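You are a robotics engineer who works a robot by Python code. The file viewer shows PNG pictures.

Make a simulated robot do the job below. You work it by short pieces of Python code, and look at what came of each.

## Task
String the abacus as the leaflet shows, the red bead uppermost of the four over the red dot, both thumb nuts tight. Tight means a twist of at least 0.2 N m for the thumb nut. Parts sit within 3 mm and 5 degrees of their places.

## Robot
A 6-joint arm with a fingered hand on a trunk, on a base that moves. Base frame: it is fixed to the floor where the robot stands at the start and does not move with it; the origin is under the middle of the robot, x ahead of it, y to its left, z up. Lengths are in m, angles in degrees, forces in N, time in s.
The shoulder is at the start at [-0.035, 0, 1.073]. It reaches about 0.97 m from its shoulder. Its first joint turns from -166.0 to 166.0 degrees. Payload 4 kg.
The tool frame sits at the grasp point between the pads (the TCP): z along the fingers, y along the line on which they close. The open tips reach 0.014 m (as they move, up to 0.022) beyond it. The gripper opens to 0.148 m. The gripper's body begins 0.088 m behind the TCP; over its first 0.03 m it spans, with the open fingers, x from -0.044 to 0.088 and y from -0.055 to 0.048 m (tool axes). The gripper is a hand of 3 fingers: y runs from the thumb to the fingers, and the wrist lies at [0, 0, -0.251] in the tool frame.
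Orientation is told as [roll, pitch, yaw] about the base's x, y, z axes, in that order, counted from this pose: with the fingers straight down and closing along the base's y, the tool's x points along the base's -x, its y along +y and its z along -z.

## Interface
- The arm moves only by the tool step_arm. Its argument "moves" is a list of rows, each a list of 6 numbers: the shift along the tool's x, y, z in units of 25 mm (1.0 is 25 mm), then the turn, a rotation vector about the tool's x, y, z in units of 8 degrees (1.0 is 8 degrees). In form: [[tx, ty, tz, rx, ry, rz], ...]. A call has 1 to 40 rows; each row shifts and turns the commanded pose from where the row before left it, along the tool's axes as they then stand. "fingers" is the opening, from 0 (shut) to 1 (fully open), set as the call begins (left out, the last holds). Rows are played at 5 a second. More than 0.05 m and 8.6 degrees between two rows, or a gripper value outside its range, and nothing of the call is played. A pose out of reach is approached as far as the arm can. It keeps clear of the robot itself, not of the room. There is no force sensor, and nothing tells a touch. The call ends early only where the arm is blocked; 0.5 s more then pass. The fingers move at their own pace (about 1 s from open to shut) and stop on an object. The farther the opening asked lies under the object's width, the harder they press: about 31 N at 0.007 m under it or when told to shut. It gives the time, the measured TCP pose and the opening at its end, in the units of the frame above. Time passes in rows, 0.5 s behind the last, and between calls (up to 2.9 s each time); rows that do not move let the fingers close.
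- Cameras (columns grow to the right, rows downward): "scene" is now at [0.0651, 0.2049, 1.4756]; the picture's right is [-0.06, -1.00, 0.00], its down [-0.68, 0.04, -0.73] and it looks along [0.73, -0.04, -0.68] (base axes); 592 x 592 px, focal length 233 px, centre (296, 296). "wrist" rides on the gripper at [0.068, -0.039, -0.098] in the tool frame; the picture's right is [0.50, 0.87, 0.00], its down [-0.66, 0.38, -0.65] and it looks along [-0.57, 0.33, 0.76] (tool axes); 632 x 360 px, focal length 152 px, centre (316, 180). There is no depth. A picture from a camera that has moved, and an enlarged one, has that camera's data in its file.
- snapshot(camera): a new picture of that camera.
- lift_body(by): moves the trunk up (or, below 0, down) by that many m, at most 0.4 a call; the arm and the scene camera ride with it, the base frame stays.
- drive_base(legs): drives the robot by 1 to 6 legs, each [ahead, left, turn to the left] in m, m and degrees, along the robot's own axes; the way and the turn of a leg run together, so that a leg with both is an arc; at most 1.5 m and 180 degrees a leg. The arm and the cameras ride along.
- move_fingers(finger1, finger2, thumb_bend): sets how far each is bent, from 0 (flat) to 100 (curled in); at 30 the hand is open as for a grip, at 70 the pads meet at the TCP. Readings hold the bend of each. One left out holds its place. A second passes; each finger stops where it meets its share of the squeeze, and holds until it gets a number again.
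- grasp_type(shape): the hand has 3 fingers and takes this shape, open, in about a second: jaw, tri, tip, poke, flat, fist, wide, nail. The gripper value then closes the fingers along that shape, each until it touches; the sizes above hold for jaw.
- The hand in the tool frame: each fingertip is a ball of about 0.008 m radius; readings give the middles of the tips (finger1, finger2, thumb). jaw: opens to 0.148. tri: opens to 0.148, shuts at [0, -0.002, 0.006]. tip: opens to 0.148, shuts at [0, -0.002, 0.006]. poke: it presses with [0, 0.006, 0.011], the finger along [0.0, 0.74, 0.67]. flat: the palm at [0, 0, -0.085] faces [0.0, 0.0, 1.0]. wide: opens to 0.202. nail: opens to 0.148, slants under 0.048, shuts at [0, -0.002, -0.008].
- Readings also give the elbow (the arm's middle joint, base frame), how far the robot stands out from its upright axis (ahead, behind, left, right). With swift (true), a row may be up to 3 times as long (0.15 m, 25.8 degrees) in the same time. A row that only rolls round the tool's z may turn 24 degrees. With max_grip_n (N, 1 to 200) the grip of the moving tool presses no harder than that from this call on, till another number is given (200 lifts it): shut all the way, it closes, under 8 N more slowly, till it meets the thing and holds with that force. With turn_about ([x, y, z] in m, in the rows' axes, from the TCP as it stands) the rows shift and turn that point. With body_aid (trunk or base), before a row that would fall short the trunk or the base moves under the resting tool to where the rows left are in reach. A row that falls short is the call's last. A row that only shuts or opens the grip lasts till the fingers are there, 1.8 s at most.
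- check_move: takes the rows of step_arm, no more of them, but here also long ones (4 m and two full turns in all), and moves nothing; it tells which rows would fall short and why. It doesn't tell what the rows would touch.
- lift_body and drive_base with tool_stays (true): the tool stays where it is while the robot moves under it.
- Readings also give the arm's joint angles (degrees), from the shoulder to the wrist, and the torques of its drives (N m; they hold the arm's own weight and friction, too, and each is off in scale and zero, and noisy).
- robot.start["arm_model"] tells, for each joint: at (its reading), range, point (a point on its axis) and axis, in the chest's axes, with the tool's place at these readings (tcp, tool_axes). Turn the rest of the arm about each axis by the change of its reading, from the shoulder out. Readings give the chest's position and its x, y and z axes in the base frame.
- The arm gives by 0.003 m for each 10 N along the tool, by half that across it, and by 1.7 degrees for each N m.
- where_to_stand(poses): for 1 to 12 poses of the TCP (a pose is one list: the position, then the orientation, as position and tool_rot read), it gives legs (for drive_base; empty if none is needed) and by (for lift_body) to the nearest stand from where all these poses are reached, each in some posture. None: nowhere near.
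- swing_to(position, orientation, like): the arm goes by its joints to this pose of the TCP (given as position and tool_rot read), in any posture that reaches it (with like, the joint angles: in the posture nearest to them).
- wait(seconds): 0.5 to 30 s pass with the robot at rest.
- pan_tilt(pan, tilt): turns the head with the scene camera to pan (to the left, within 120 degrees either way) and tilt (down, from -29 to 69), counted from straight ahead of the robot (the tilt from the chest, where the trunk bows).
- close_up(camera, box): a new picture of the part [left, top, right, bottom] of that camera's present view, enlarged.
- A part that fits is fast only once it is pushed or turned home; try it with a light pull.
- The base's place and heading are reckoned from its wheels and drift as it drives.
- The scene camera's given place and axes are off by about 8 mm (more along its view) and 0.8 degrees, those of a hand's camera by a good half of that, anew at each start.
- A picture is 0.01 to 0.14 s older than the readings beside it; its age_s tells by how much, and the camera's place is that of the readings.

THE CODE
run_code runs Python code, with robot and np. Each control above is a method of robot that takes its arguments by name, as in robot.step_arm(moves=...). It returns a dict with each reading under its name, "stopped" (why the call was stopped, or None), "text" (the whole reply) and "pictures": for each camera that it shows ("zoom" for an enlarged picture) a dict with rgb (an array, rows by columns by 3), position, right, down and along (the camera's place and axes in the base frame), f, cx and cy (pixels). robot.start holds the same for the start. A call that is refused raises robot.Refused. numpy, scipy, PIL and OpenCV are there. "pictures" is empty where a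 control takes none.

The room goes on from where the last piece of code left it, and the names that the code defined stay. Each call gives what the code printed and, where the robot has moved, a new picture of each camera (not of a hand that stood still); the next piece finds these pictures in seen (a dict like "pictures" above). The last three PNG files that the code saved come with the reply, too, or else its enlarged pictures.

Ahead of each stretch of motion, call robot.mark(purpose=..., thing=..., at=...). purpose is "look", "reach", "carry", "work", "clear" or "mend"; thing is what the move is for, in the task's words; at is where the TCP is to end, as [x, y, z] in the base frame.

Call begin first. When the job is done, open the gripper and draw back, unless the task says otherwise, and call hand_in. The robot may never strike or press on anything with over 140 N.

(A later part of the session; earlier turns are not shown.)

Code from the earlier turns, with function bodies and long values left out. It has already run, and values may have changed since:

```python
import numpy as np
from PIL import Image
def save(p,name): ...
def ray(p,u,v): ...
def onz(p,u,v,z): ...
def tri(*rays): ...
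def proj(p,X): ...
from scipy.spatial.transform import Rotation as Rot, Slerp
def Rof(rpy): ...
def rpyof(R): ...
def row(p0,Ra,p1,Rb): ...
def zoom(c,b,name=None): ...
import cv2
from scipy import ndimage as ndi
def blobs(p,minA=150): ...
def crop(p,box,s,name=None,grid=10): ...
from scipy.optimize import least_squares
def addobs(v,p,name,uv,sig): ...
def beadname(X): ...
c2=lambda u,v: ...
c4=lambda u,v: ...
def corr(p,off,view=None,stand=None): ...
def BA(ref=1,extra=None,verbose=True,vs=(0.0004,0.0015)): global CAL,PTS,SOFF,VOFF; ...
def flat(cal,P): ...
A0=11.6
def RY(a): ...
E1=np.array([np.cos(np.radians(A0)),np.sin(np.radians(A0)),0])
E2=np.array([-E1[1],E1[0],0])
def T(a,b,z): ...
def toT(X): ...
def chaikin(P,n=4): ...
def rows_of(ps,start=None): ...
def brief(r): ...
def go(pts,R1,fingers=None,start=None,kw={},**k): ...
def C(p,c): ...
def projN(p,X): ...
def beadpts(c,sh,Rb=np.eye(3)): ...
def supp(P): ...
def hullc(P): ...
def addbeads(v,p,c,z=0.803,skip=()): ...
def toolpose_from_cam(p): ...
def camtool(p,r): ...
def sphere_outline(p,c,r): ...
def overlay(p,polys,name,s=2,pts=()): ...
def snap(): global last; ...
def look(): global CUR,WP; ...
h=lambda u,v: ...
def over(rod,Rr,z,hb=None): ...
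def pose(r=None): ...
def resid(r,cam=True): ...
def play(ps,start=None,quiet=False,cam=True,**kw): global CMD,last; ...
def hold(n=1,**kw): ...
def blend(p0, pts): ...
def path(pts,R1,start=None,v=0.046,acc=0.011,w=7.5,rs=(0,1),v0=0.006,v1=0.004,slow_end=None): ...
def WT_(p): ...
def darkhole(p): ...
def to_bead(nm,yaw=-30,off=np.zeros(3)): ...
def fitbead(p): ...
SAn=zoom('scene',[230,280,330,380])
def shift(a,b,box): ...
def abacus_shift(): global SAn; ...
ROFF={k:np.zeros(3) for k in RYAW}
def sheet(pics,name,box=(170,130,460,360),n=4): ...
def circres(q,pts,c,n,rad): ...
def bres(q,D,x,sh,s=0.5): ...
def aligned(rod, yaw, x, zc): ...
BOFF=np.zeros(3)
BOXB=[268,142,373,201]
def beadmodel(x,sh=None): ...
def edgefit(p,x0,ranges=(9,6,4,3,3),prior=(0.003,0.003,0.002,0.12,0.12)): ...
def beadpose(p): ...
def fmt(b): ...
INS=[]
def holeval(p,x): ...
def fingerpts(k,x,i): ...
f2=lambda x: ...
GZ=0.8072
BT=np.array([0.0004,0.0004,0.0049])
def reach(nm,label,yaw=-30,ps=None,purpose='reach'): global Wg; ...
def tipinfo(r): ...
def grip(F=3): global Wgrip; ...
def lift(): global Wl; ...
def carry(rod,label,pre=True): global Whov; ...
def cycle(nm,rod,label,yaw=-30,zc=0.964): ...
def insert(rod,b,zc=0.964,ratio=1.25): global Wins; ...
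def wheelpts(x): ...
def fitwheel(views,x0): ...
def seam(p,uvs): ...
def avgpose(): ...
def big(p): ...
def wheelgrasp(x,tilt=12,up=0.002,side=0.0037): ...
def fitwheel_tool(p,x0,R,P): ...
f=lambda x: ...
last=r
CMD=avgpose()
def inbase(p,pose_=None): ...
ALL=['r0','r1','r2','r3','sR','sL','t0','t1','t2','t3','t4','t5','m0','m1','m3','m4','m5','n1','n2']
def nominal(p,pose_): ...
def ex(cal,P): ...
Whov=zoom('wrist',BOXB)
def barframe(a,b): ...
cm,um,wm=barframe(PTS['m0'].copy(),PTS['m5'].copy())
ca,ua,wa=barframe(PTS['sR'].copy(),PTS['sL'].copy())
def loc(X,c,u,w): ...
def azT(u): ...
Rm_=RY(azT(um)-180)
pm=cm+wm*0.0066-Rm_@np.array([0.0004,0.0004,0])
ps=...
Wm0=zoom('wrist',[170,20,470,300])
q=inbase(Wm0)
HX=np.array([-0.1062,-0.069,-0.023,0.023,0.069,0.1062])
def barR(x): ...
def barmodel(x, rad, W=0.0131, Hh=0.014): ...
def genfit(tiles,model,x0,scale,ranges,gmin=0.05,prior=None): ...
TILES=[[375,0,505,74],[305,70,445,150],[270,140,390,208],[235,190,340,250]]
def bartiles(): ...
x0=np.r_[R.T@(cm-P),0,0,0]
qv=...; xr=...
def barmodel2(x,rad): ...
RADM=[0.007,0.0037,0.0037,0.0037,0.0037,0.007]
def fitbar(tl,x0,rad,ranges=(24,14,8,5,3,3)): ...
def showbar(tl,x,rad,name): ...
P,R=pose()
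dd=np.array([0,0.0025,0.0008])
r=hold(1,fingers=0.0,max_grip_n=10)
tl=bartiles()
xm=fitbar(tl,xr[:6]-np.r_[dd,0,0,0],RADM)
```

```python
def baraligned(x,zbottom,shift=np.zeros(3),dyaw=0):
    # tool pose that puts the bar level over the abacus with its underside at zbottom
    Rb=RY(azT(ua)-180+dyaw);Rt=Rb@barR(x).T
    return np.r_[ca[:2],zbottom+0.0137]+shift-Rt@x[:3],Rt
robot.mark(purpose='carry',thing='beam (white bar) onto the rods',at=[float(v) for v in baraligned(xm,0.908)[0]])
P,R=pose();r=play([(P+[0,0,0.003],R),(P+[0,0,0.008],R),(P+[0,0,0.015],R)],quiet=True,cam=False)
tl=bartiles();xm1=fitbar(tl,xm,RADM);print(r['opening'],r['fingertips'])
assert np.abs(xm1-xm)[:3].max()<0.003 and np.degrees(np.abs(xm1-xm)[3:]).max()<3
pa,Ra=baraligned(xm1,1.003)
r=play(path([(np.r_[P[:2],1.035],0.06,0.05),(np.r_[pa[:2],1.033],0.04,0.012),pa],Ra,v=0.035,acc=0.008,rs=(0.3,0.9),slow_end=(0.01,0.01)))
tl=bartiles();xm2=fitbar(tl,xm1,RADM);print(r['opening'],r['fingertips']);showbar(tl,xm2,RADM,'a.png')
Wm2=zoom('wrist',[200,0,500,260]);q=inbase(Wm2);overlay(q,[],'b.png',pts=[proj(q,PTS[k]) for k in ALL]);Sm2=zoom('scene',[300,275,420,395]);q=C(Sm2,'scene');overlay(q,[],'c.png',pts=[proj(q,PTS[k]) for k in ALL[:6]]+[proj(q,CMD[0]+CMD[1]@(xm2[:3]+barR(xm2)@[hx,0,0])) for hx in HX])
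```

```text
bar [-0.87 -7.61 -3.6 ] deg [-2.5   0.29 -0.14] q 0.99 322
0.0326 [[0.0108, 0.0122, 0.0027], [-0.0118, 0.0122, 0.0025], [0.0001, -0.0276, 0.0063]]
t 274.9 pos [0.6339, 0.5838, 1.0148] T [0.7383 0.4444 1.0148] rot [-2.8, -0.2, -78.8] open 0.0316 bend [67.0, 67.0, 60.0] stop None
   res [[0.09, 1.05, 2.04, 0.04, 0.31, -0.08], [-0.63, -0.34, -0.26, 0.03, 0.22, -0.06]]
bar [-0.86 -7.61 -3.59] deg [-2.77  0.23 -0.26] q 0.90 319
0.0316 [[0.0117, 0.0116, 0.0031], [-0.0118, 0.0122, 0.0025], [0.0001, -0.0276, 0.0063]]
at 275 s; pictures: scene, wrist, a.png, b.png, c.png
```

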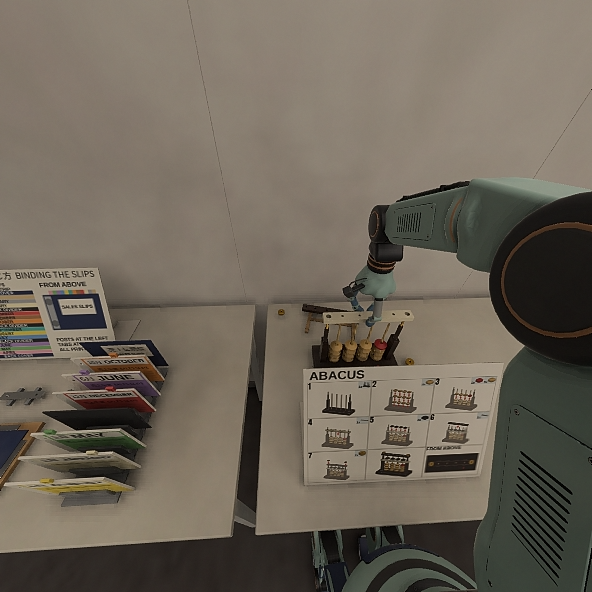

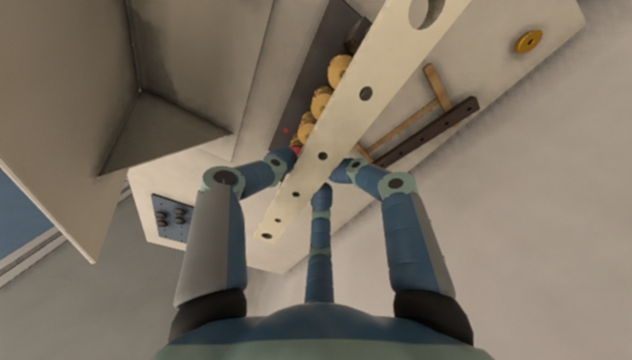

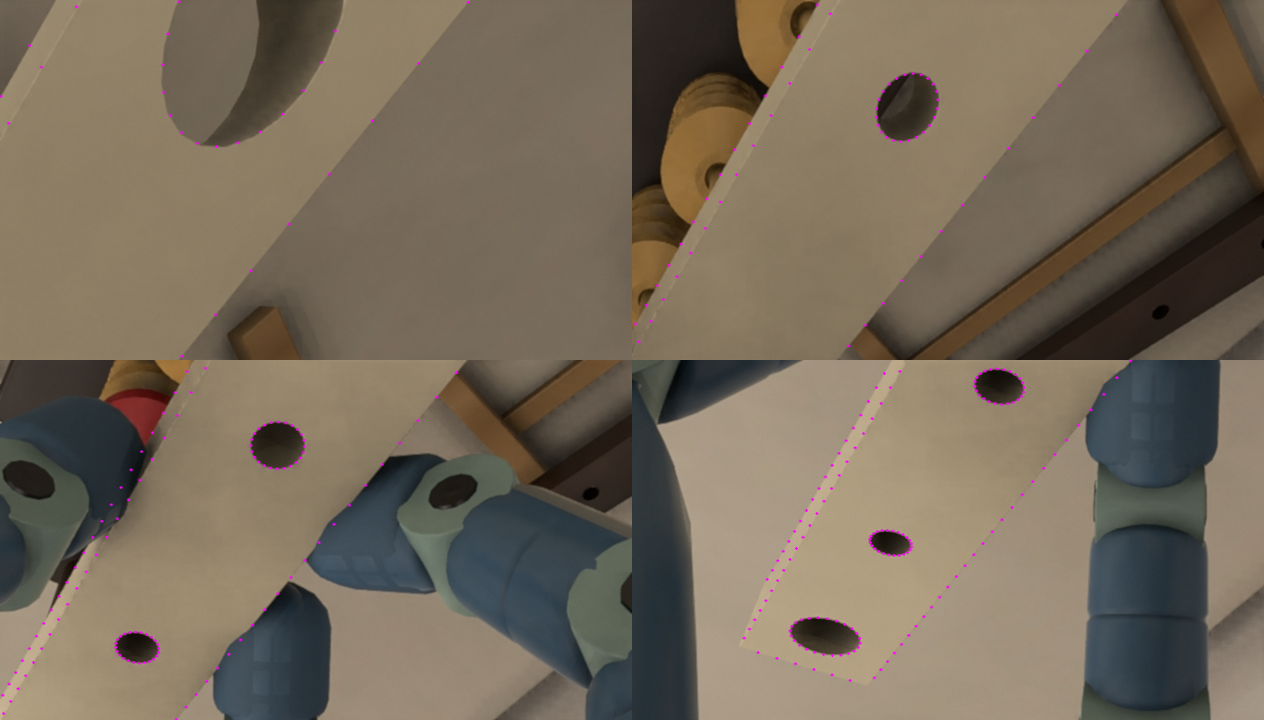

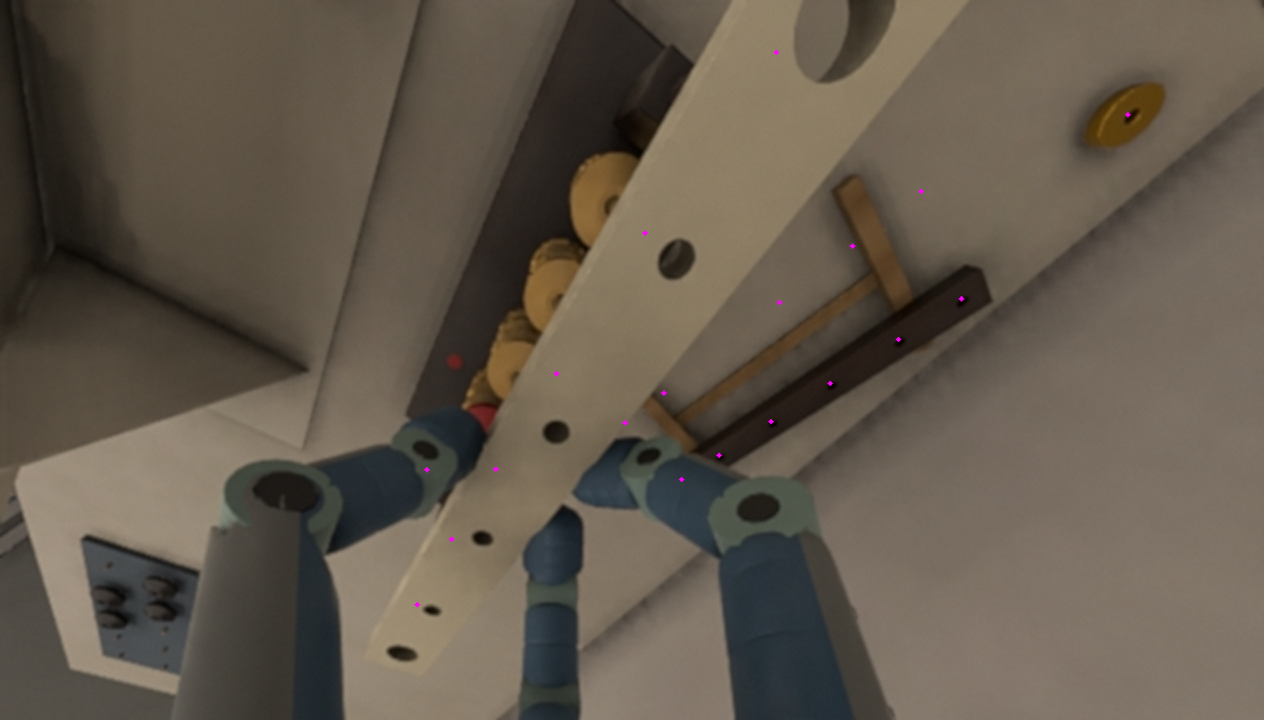

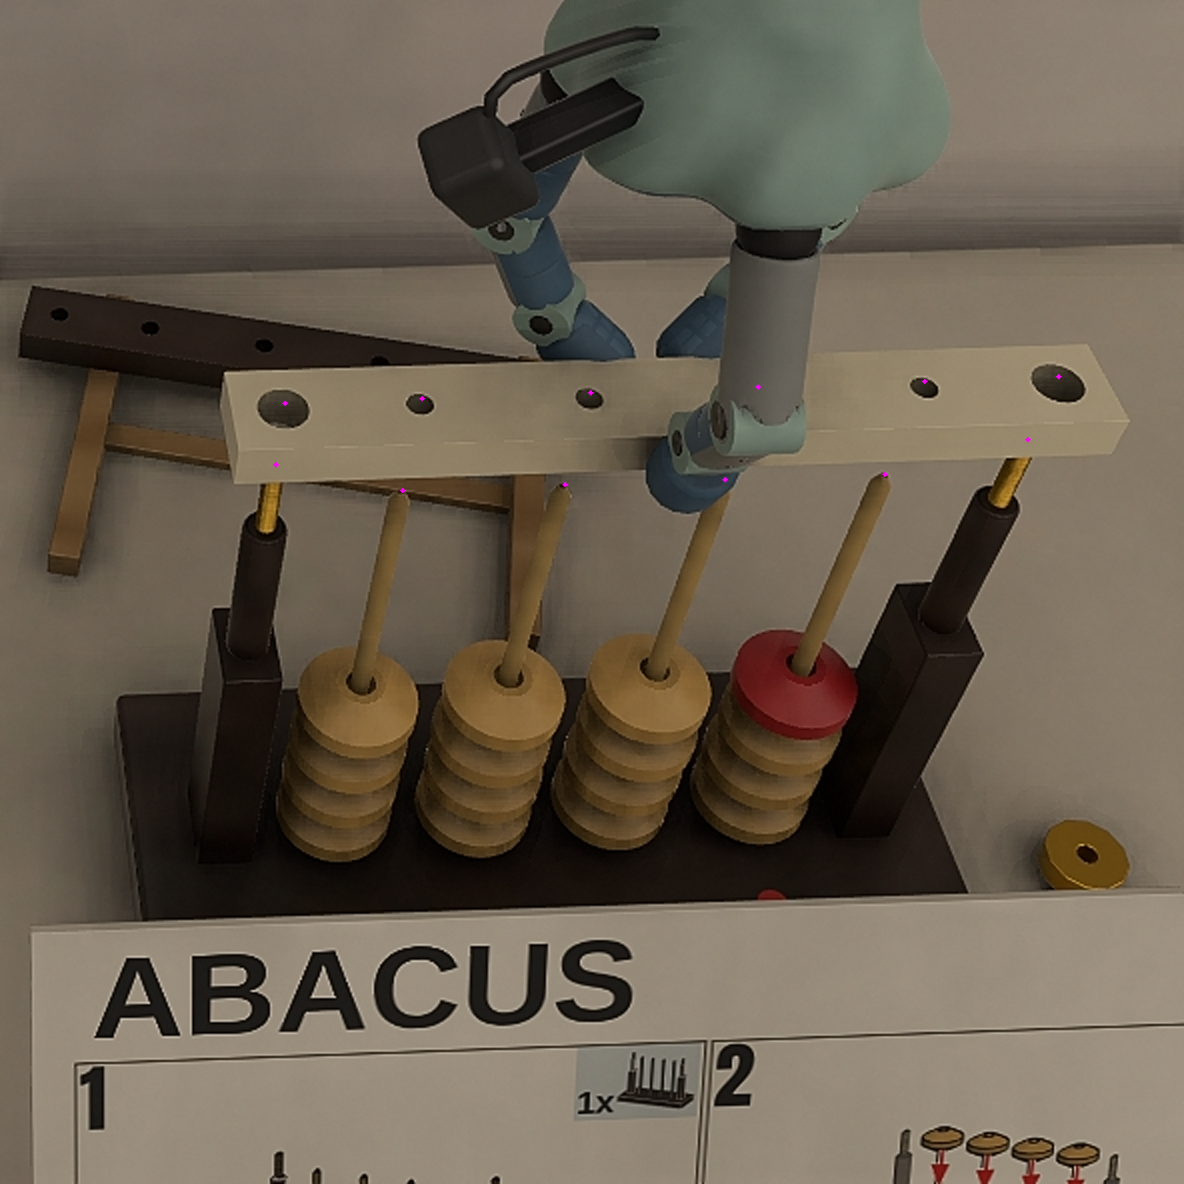

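```python
SHF=E1*0.0004
pa,Ra=baraligned(xm2,0.9805,SHF)
r=play(path([pa],Ra,v=0.007,acc=0.004));print(r['joint torques'])
tl=bartiles();xm3=fitbar(tl,xm2,RADM,(8,5,3,3));showbar(tl,xm3,RADM,'a.png')
Sm3=zoom('scene',[315,295,375,355]);q=C(Sm3,'scene');overlay(q,[],'b.png',s=1,pts=[proj(q,PTS[k]) for k in ALL[:6]])
Sm4=zoom('scene',[365,295,425,355]);q=C(Sm4,'scene');overlay(q,[],'c.png',s=1,pts=[proj(q,PTS[k]) for k in ALL[:6]])
print(proj(inbase(tl[0]),PTS['sL']))
```

```text
t 276.1 pos [0.6344, 0.5839, 0.99] T [0.7389 0.4444 0.99  ] rot [-2.8, -0.2, -78.8] open 0.0316 bend [67.0, 67.0, 60.0] stop None
   res [[0.21, 1.1, -0.24, 0.03, 0.04, 0.04], [-2.15, 1.98, 1.02, 0.13, -0.03, 0.16]]
[0.29, -25.24, -0.13, -6.1, 0.0, -0.03, 0.06]
bar [-0.85 -7.69 -3.64] deg [-2.9   0.12 -0.08] q 0.93 322
[227.7568  40.3926]
at 276 s; pictures: scene, wrist, a.png, b.png, c.png
```

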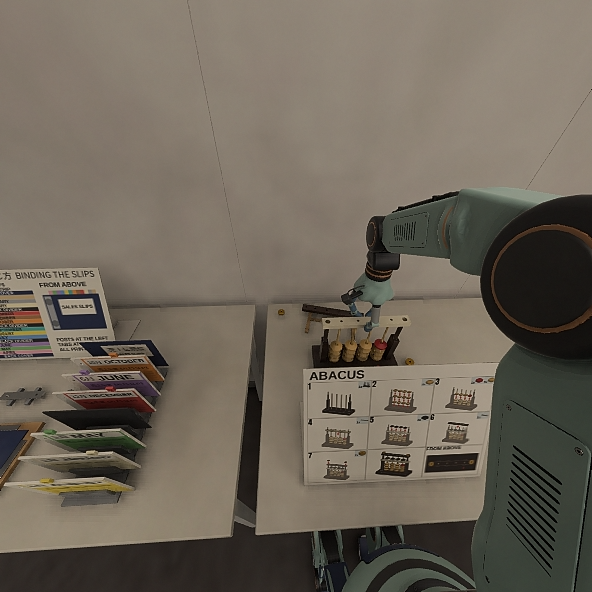

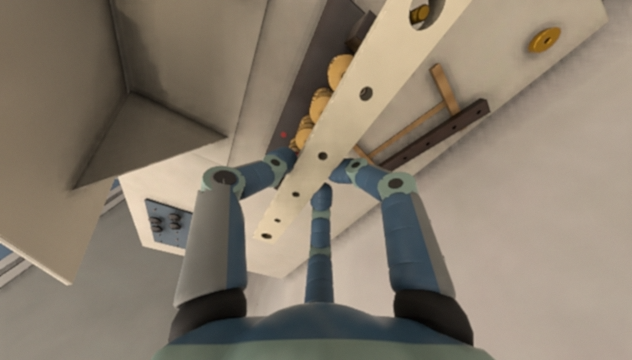

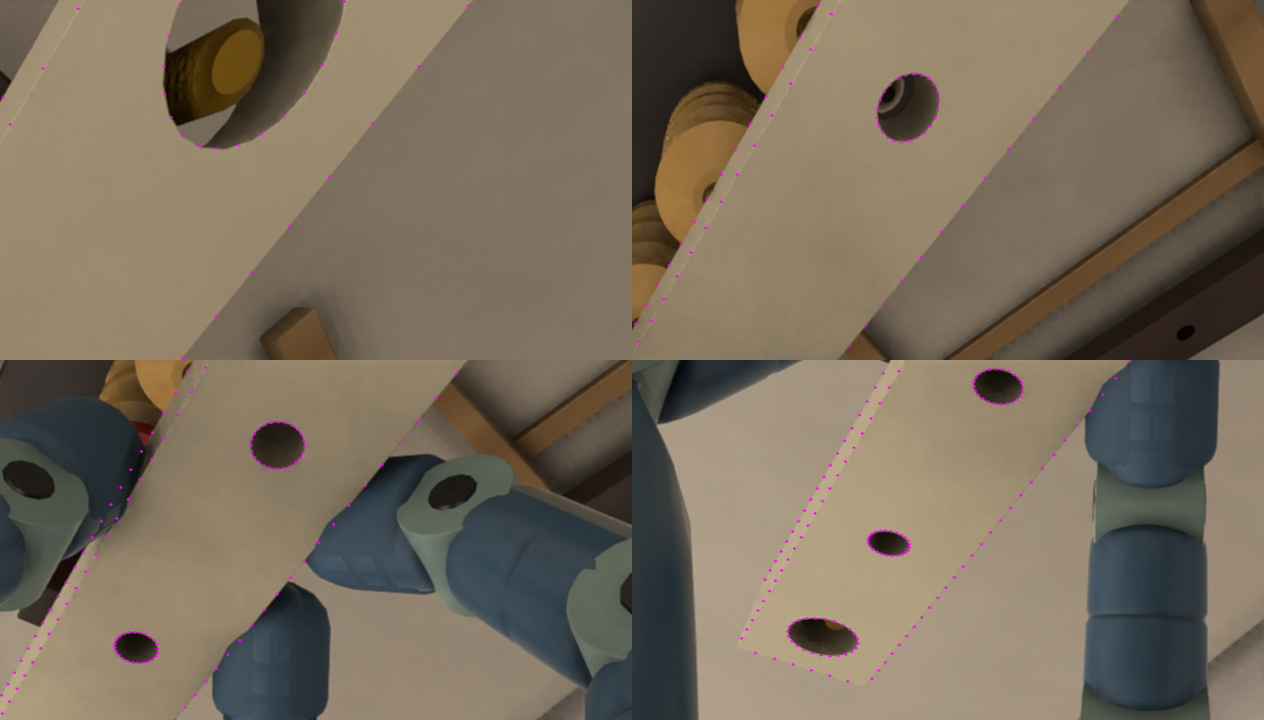

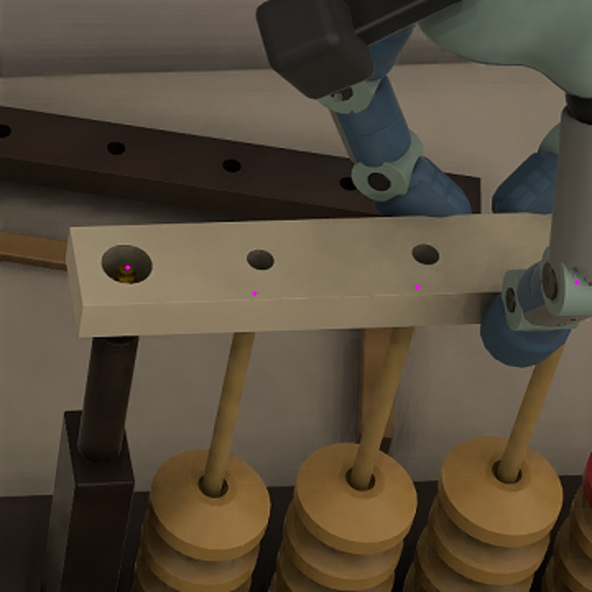

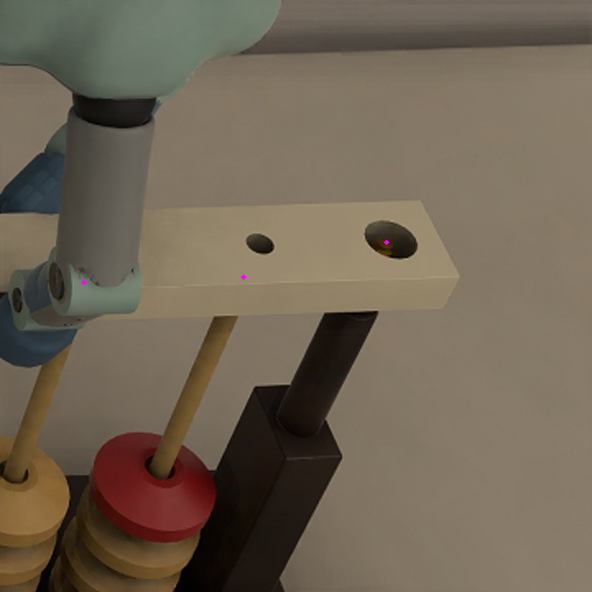

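```python
def inbar(q,uv,x,depth):
    o,d=ray(q,*uv);Rb=barR(x);o=Rb.T@(o-x[:3]);d=Rb.T@d;return (o+d*(depth-o[2])/d[2])*1000
for dep in (0.003,0.004,0.005,0.006): print(dep,inbar(tl[0],(236,62),xm3,dep),inbar(tl[3],(832-632,622-360),xm3,dep))
Wz=zoom('wrist',[252,227,284,245]);overlay(Wz,[],'a.png')
Wz2=zoom('wrist',[350,84,382,102]);overlay(Wz2,[],'b.png')
Sz=zoom('scene',[320,314,336,330]);Sz2=zoom('scene',[397,312,413,328])
Image.fromarray(np.hstack([Sz['rgb'],Sz2['rgb']])).save('c.png')
for p_ in (Sz,Sz2):
    q=C(p_,'scene');print([proj(q,PTS[k]) for k in ('sL','sR')],[proj(q,CMD[0]+CMD[1]@(xm3[:3]+barR(xm3)@[hx,0,0])) for hx in HX[[5,0]]],q['f'])
```

```text
0.003 [105.5279   1.0841   3.    ] [-104.8946    0.5272    3.    ]
0.004 [105.8735   1.3809   4.    ] [-106.6613    0.8184    4.    ]
0.005 [106.2191   1.6778   5.    ] [-108.428     1.1097    5.    ]
0.006 [106.5648   1.9746   6.    ] [-110.1947    1.401     6.    ]
[array([295.4454, 297.6544]), array([1514.8969,  256.8884])] [array([295.9662, 282.7593]), array([1522.0285,  243.761 ])] 3734.8
[array([-936.5546,  329.6544]), array([282.8969, 288.8884])] [array([-936.0338,  314.7593]), array([290.0285, 275.761 ])] 3734.8
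at 276 s; pictures: a.png, b.png, c.png
```

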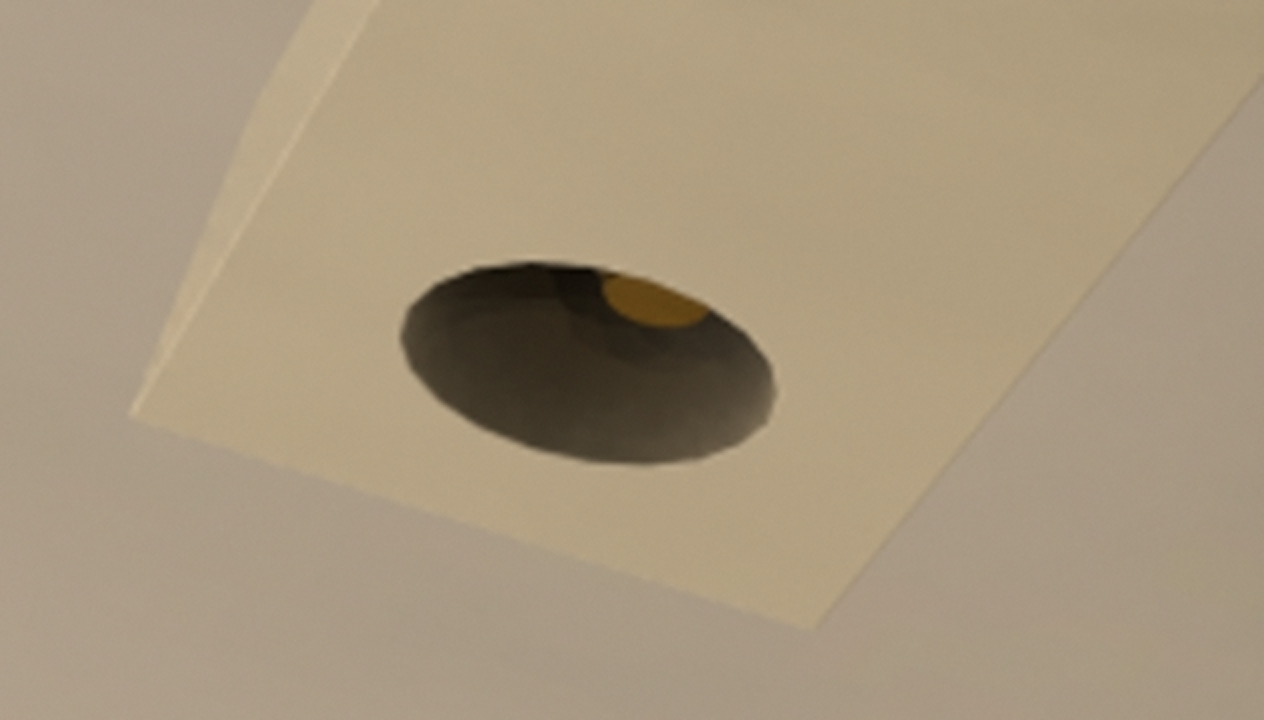

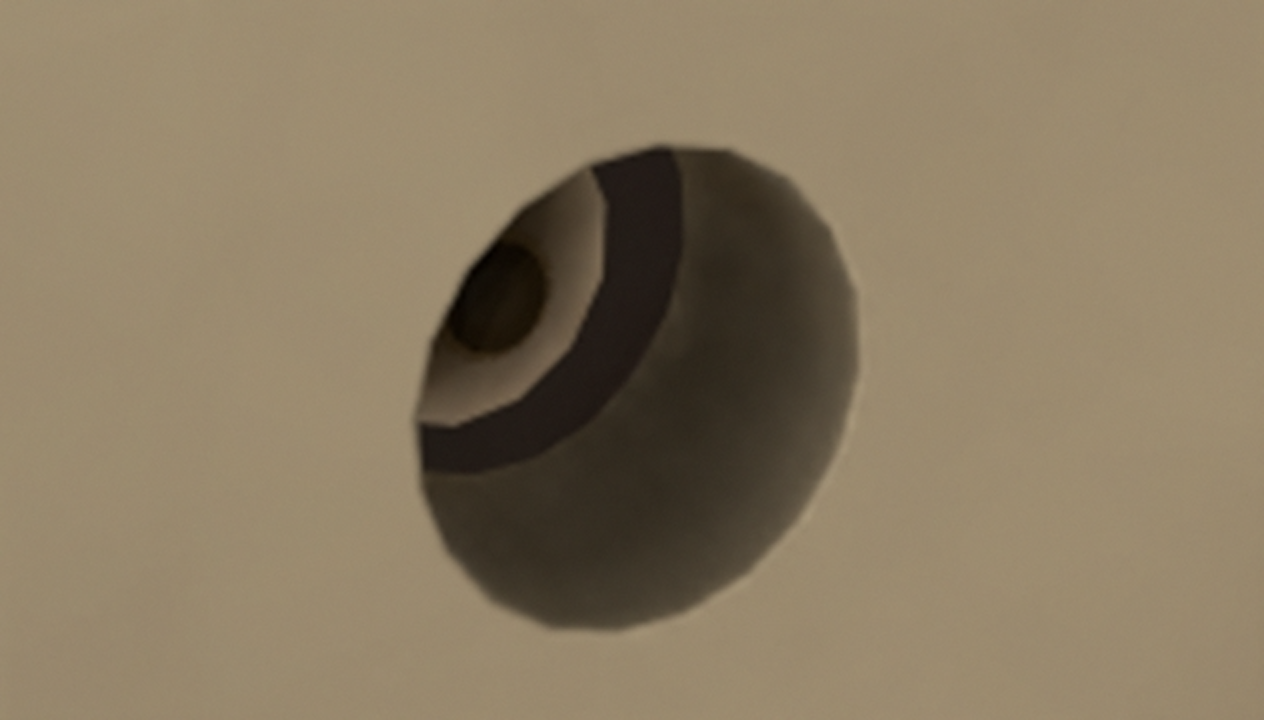

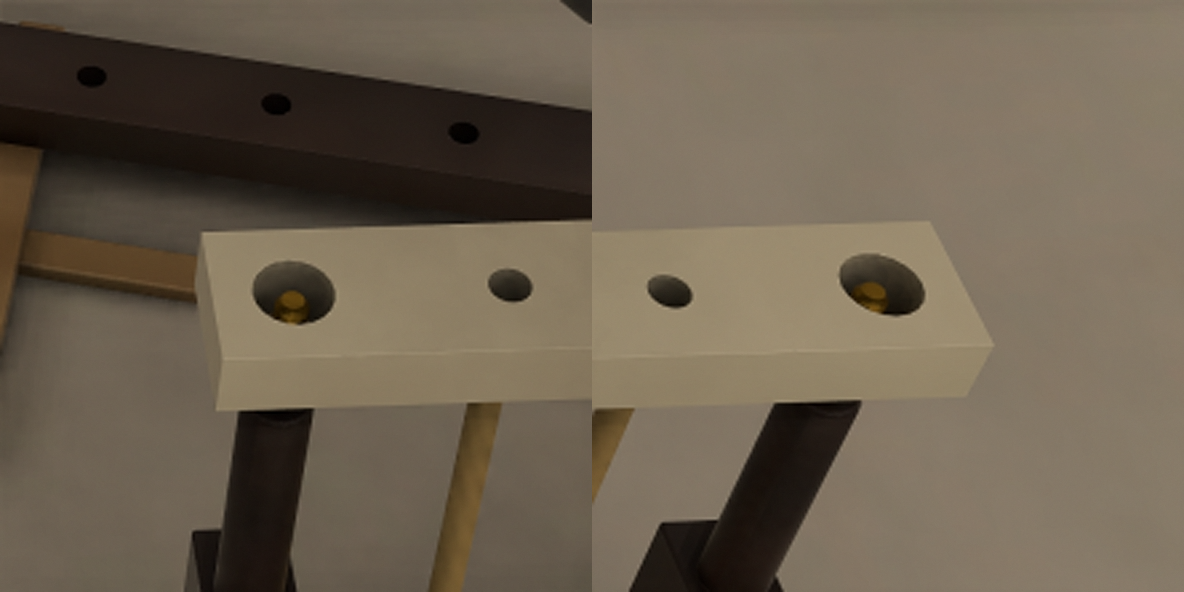

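```python
SHF=E1*0.0015+E2*-0.0002;DY=-0.15
p1,Ra=baraligned(xm3,0.9795,SHF,DY);p2,_=baraligned(xm3,0.952,SHF,DY)
t0=np.array(last['joint torques'])
r=play([(p1,Ra)]+path([p2],Ra,start=(p1,Ra),v=0.006,acc=0.003,v0=0.003));print(np.array(r['joint torques'])-t0,r['fingertips'])
tl=bartiles();xm4=fitbar(tl,xm3,RADM,(14,8,5,3,3));showbar(tl,xm4,RADM,'a.png');zoom('scene',[300,275,420,395],'b.png')
```

```text
t 277.7 pos [0.6357, 0.5832, 0.9621] T [0.74   0.4435 0.9621] rot [-2.8, -0.2, -78.8] open 0.0316 bend [67.0, 67.0, 60.0] stop None
   res [[0.33, 0.35, 0.42, -0.06, -0.12, 0.02], [-1.3, -0.55, 0.03, -0.01, -0.15, 0.03]]
[-0.44 -1.37  0.02  0.14 -0.04  0.09  0.03] [[0.0117, 0.0116, 0.0031], [-0.0115, 0.0111, 0.0035], [0.0001, -0.0276, 0.0063]]
bar [-0.84 -7.69 -3.66] deg [-3.   -0.   -0.17] q 0.89 308
at 278 s; pictures: scene, wrist, a.png, b.png
```

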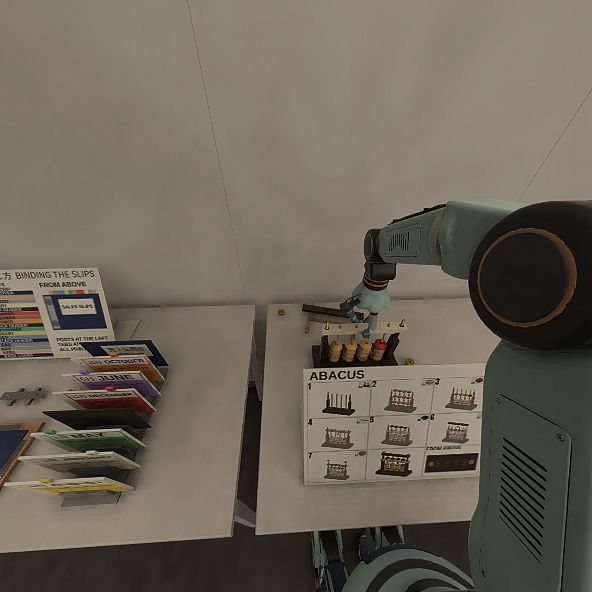

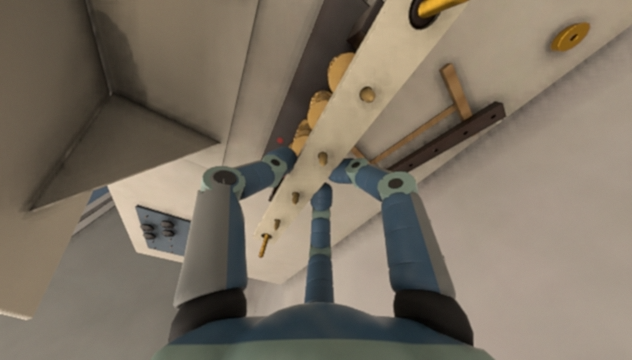

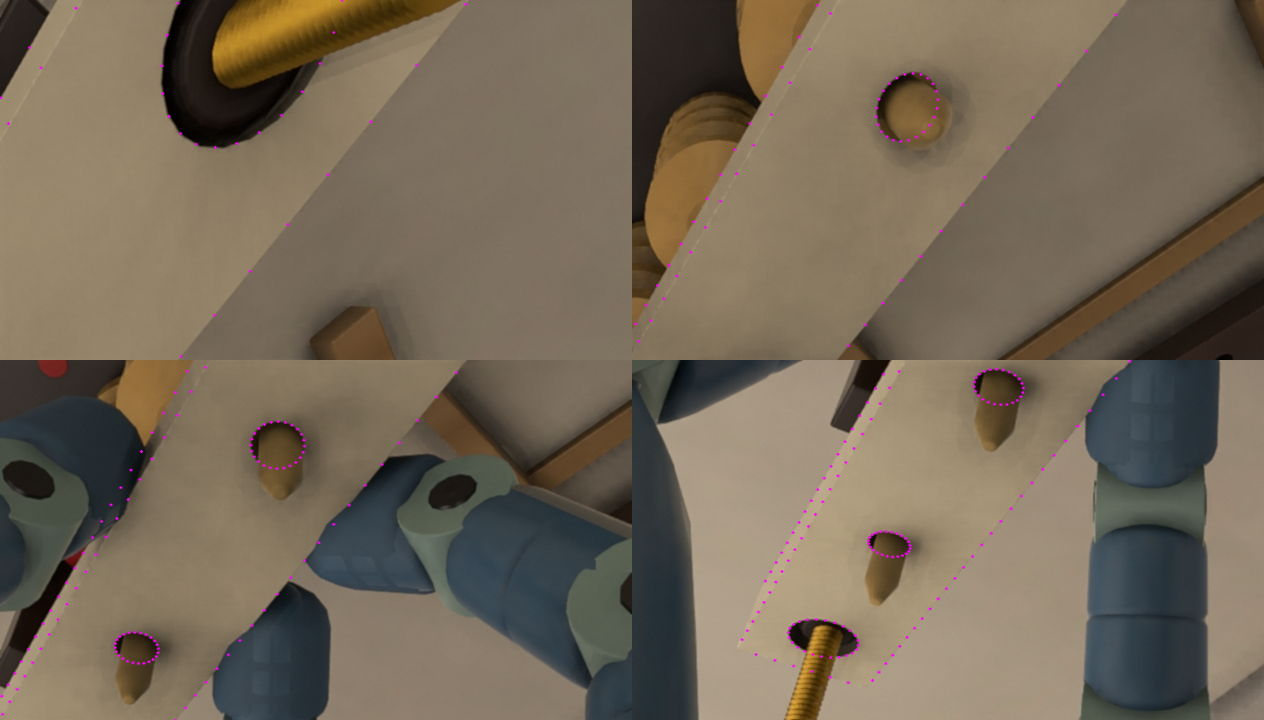

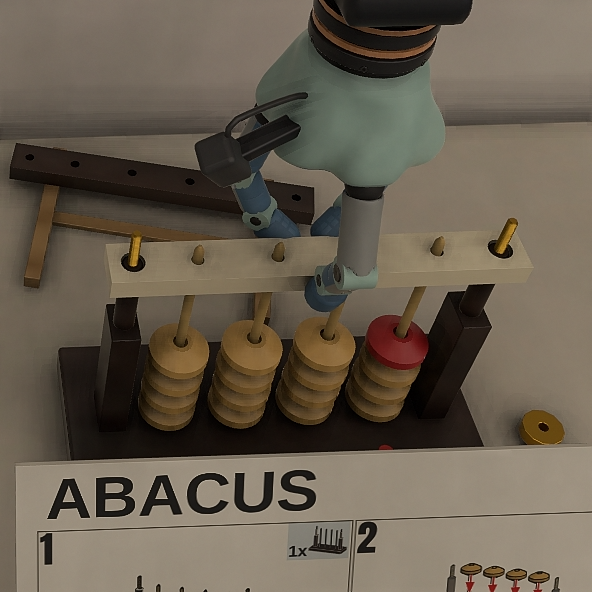

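```python
p3,Ra=baraligned(xm3,0.9068,SHF+E1*0.0002,DY)
t0=np.array(last['joint torques'])
r=play(path([p3],Ra,v=0.010,acc=0.004,v1=0.002));print(np.array(r['joint torques'])-t0,r['fingertips'])
tl=bartiles();xm5=fitbar(tl,xm4,RADM,(14,8,5,3,3));zoom('scene',[300,275,420,395],'b.png');Sm5=zoom('scene',[310,305,410,375]);q=C(Sm5,'scene')
overlay(q,[projN(q,[np.r_[ca[:2],z]+ua*a_+wa*b_ for a_,b_ in [(0.12,-0.014),(-0.12,-0.014),(-0.12,0.014),(0.12,0.014)]]) for z in (0.9217,)],'c.png')
```

```text
t 279.2 pos [0.6346, 0.5831, 0.92] T [0.7389 0.4436 0.92  ] rot [-2.8, -0.2, -78.8] open 0.0316 bend [67.0, 67.0, 60.0] stop None
   res [[-0.97, 0.21, 3.52, -0.06, -0.12, 0.02], [-0.61, 0.17, 1.59, -0.02, -0.22, -0.0]]
[ 0.2   2.67 -0.13  0.63  0.04 -0.07 -0.05] [[0.0117, 0.0116, 0.0031], [-0.0115, 0.0111, 0.0035], [0.0001, -0.0276, 0.0063]]
bar [-0.86 -7.62 -4.01] deg [-2.63  0.1  -0.1 ] q 0.89 296
at 279 s; pictures: scene, wrist, b.png, c.png
```

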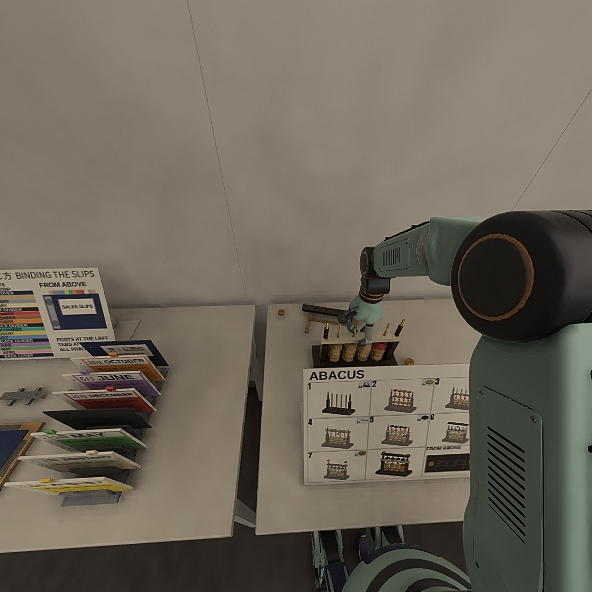

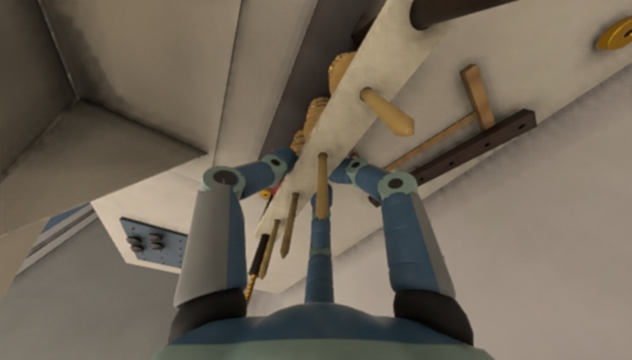

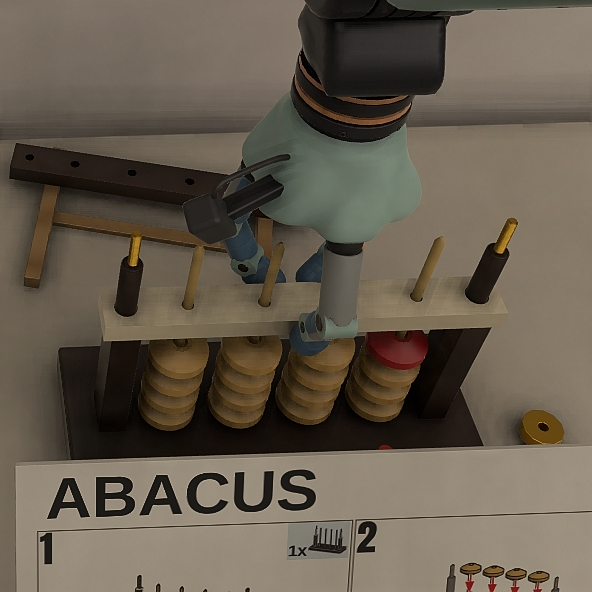

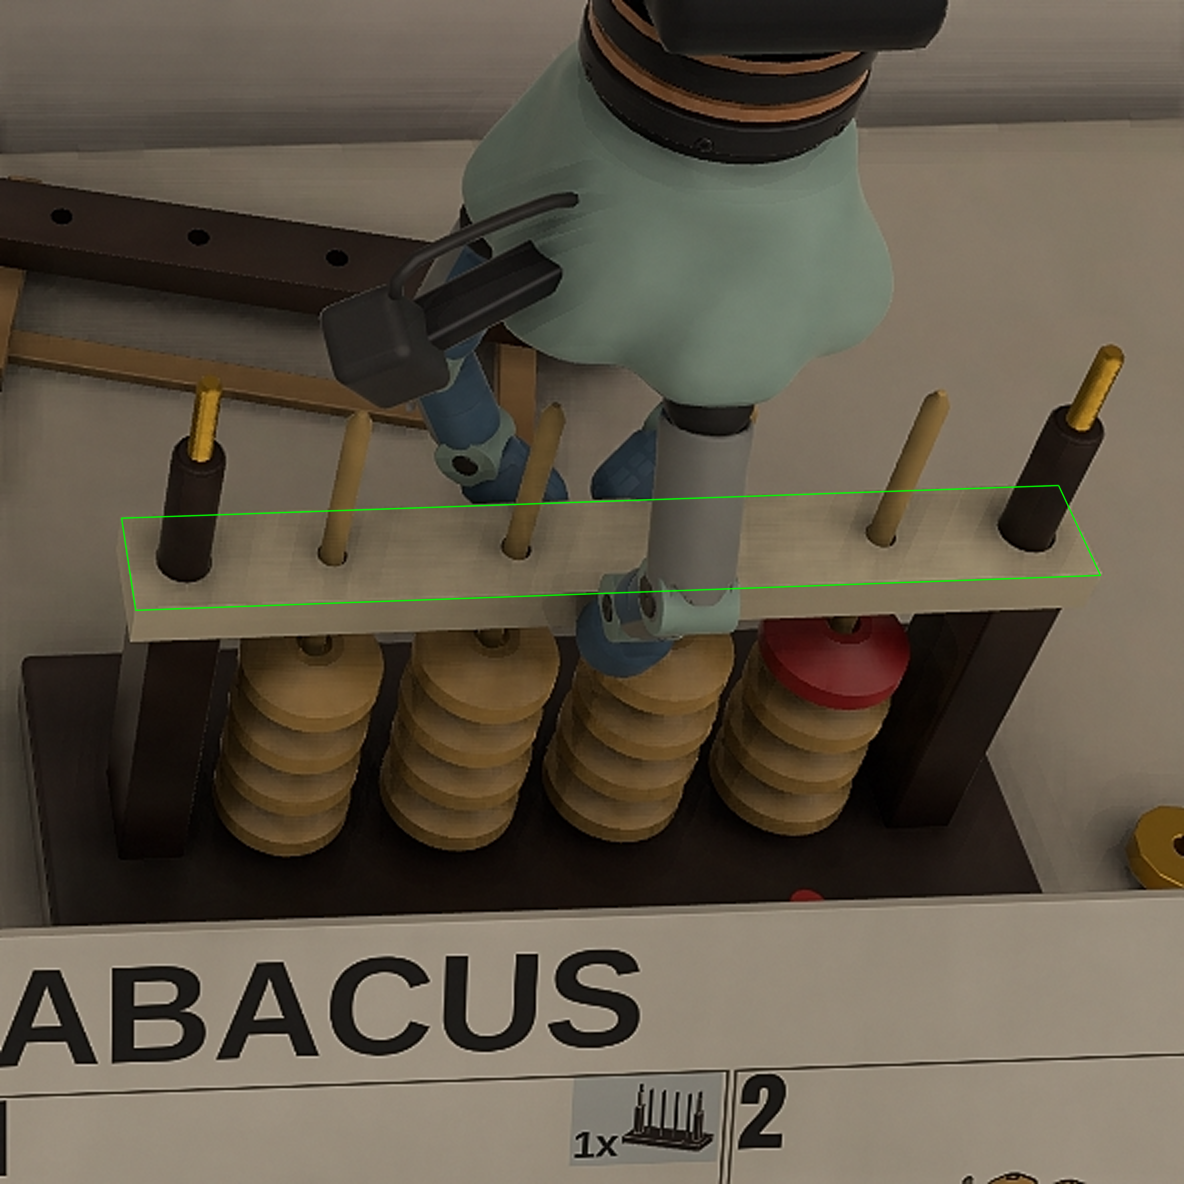

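```python
RYAW={'r0':-84,'r1':-90,'r2':-90,'r3':-96}
for k in ROFF: ROFF[k]=E1*0.0014
BOFF[:]=E1*0.001+[0,0,0.0005]
P,R=pose();b=np.r_[PTS['b10'][:2],GZ]+BOFF
ps=[(P+[0,0,0.001],R)]+path([(np.r_[P[:2],1.04],0.03,0.03),(T(0.728,0.10,1.03),0.12,0.16),(np.r_[b[:2],0.885],0.14,0.05),b],RY(-90),start=(P+[0,0,0.001],R),rs=(0.2,0.85),slow_end=(0.015,0.010))
print(len(ps),robot.check_move(moves=rows_of(ps))['text'])
robot.mark(purpose='reach',thing='black bead 1',at=[float(x) for x in b])
r=play(ps,fingers=0.39);Wg=zoom('wrist',BOXB);bp=beadpose(Wg);print(fmt(bp),r['joint angles'])
def bright(p,g=2.2):
    q=dict(p);q['rgb']=(255*(np.asarray(p['rgb'])/255.)**(1/g)).astype(np.uint8);return q
overlay(bright(Wg),[],'a.png',pts=projN(WT_(Wg),beadmodel(bp[0])[0]))
SA2=zoom('scene',[305,290,415,400],'b.png')
```

```text
24 every row is in reach
fingertips at the last pose, as now bent (base frame): [[0.503, 0.035, 0.805], [0.508, 0.012, 0.805], [0.468, 0.017, 0.802]]
t 284.4 pos [0.494, 0.021, 0.81] T [ 0.4881 -0.0788  0.81  ] rot [-0.1, 0.1, -78.5] open 0.0578 bend [54.0, 54.0, 54.0] stop None
   res [[-0.9, -0.12, 2.3, 0.08, 0.12, -0.1], [-2.24, 1.5, -0.15, 0.01, 0.12, -0.08]]
[-0.6  1.8  7. ] mm tilt [-0.7  0.3] q 0.80 [63.8, 47.9, 0.0, 82.0, 11.9, 46.5, -71.0]
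at 284 s; pictures: scene, wrist, a.png, b.png
```

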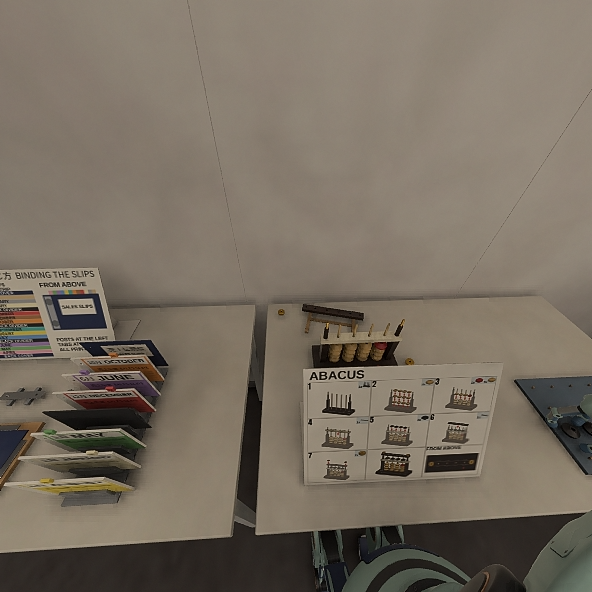

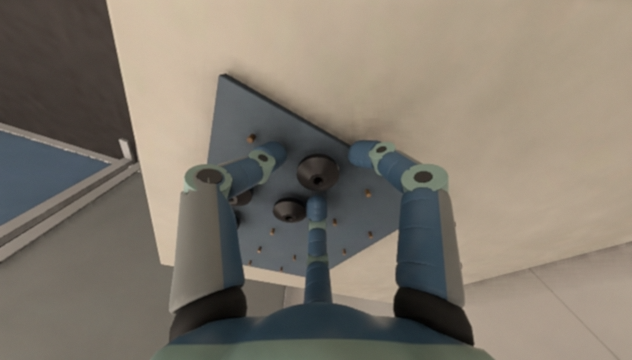

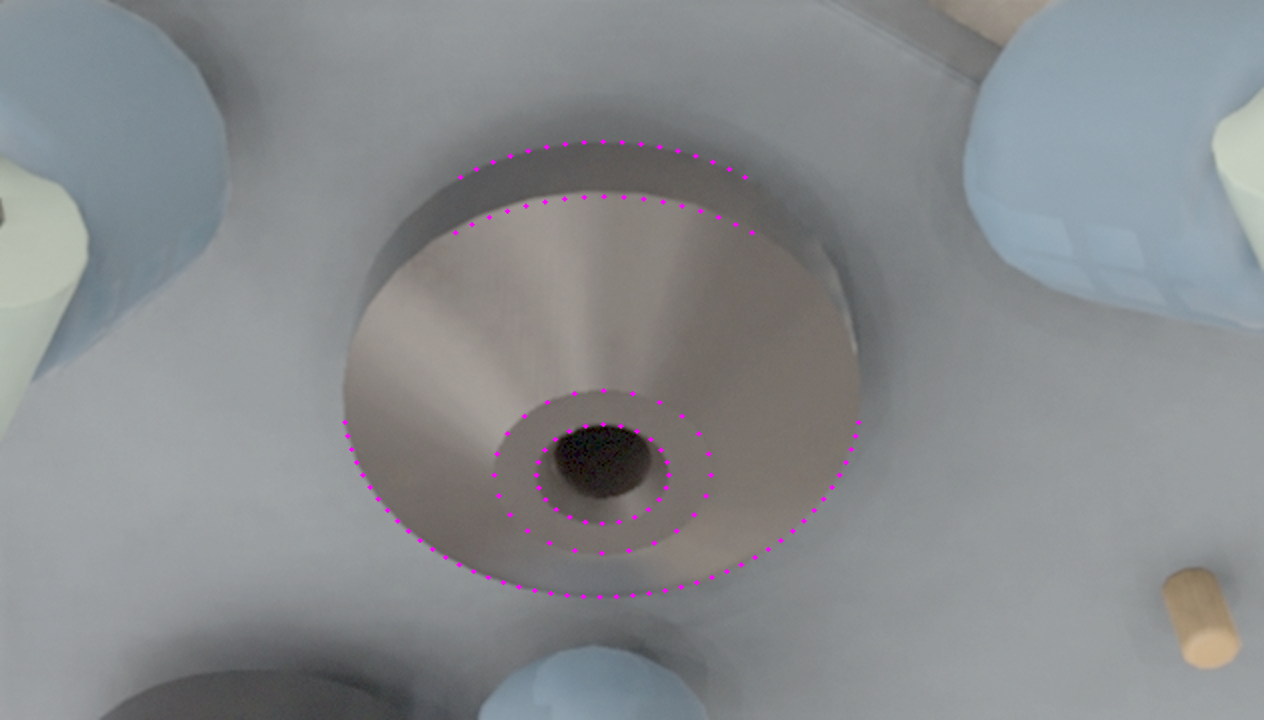

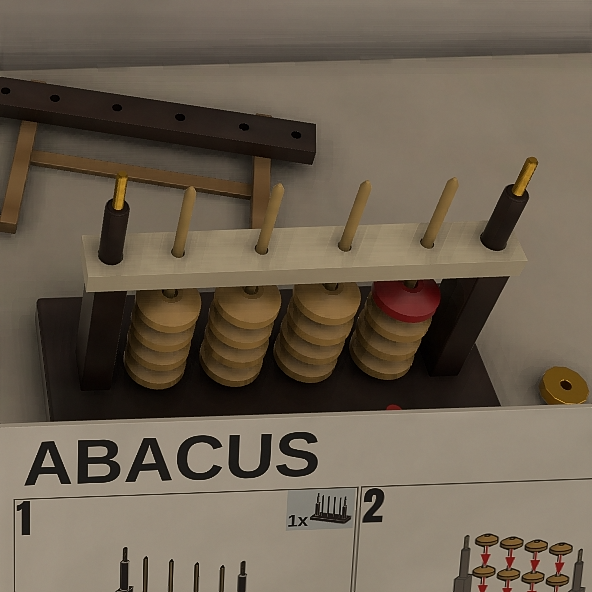

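```python
def abacus_shift():
    global SAn
    SAn=zoom('scene',[305,290,415,400])
    return [shift(SA2,SAn,b) for b in ([505,150,545,200],[105,170,135,215],[20,85,130,120])]
d=RY(-90)@(bp[0][:3]-BT)*[0.9,0.9,0.8];BOFF[:]+=d*0.9
play([(CMD[0]+d,CMD[1])],quiet=True,cam=False)
bp=grip()
assert np.degrees(np.hypot(*bp[0][3:]))<2.5 and np.hypot(bp[0][0]-.0005,bp[0][1]-.0005)<0.002 and bp[0][2]<0.0064
INS.clear();b=carry('r3','black bead 1 onto the fourth rod');insert('r3',b)
sheet([bright(Whov),bright(Wins)],'a.png',box=(110,30,470,340))
```

```text
grip t 286.4 open 0.0328 [0.4 0.9 4.9] mm tilt [-1.3  0.3] q 0.81 rho [24.5 23.6 24.3] z [6.1 5.7 6.2]
 hover r3 open 0.0322 [-0.2  2.1  4.9] mm tilt [-0.8  0.4] q 0.80 res [ 0.12  0.28  0.6  -0.02  0.01  0.09] rho [24.3 23.6 24.5] z [6.3 5.7 6.7]
 in r3 open 0.0321 res [-0.15 -0.21  1.06  0.02  0.01  0.11] dtq [-0.65  0.8   0.31 -0.06  0.  ] moved [-0.2  0.2  0.2] [ 0.  -0.1] q 0.80 hole 1->57
at 293 s; pictures: scene, wrist, a.png
```

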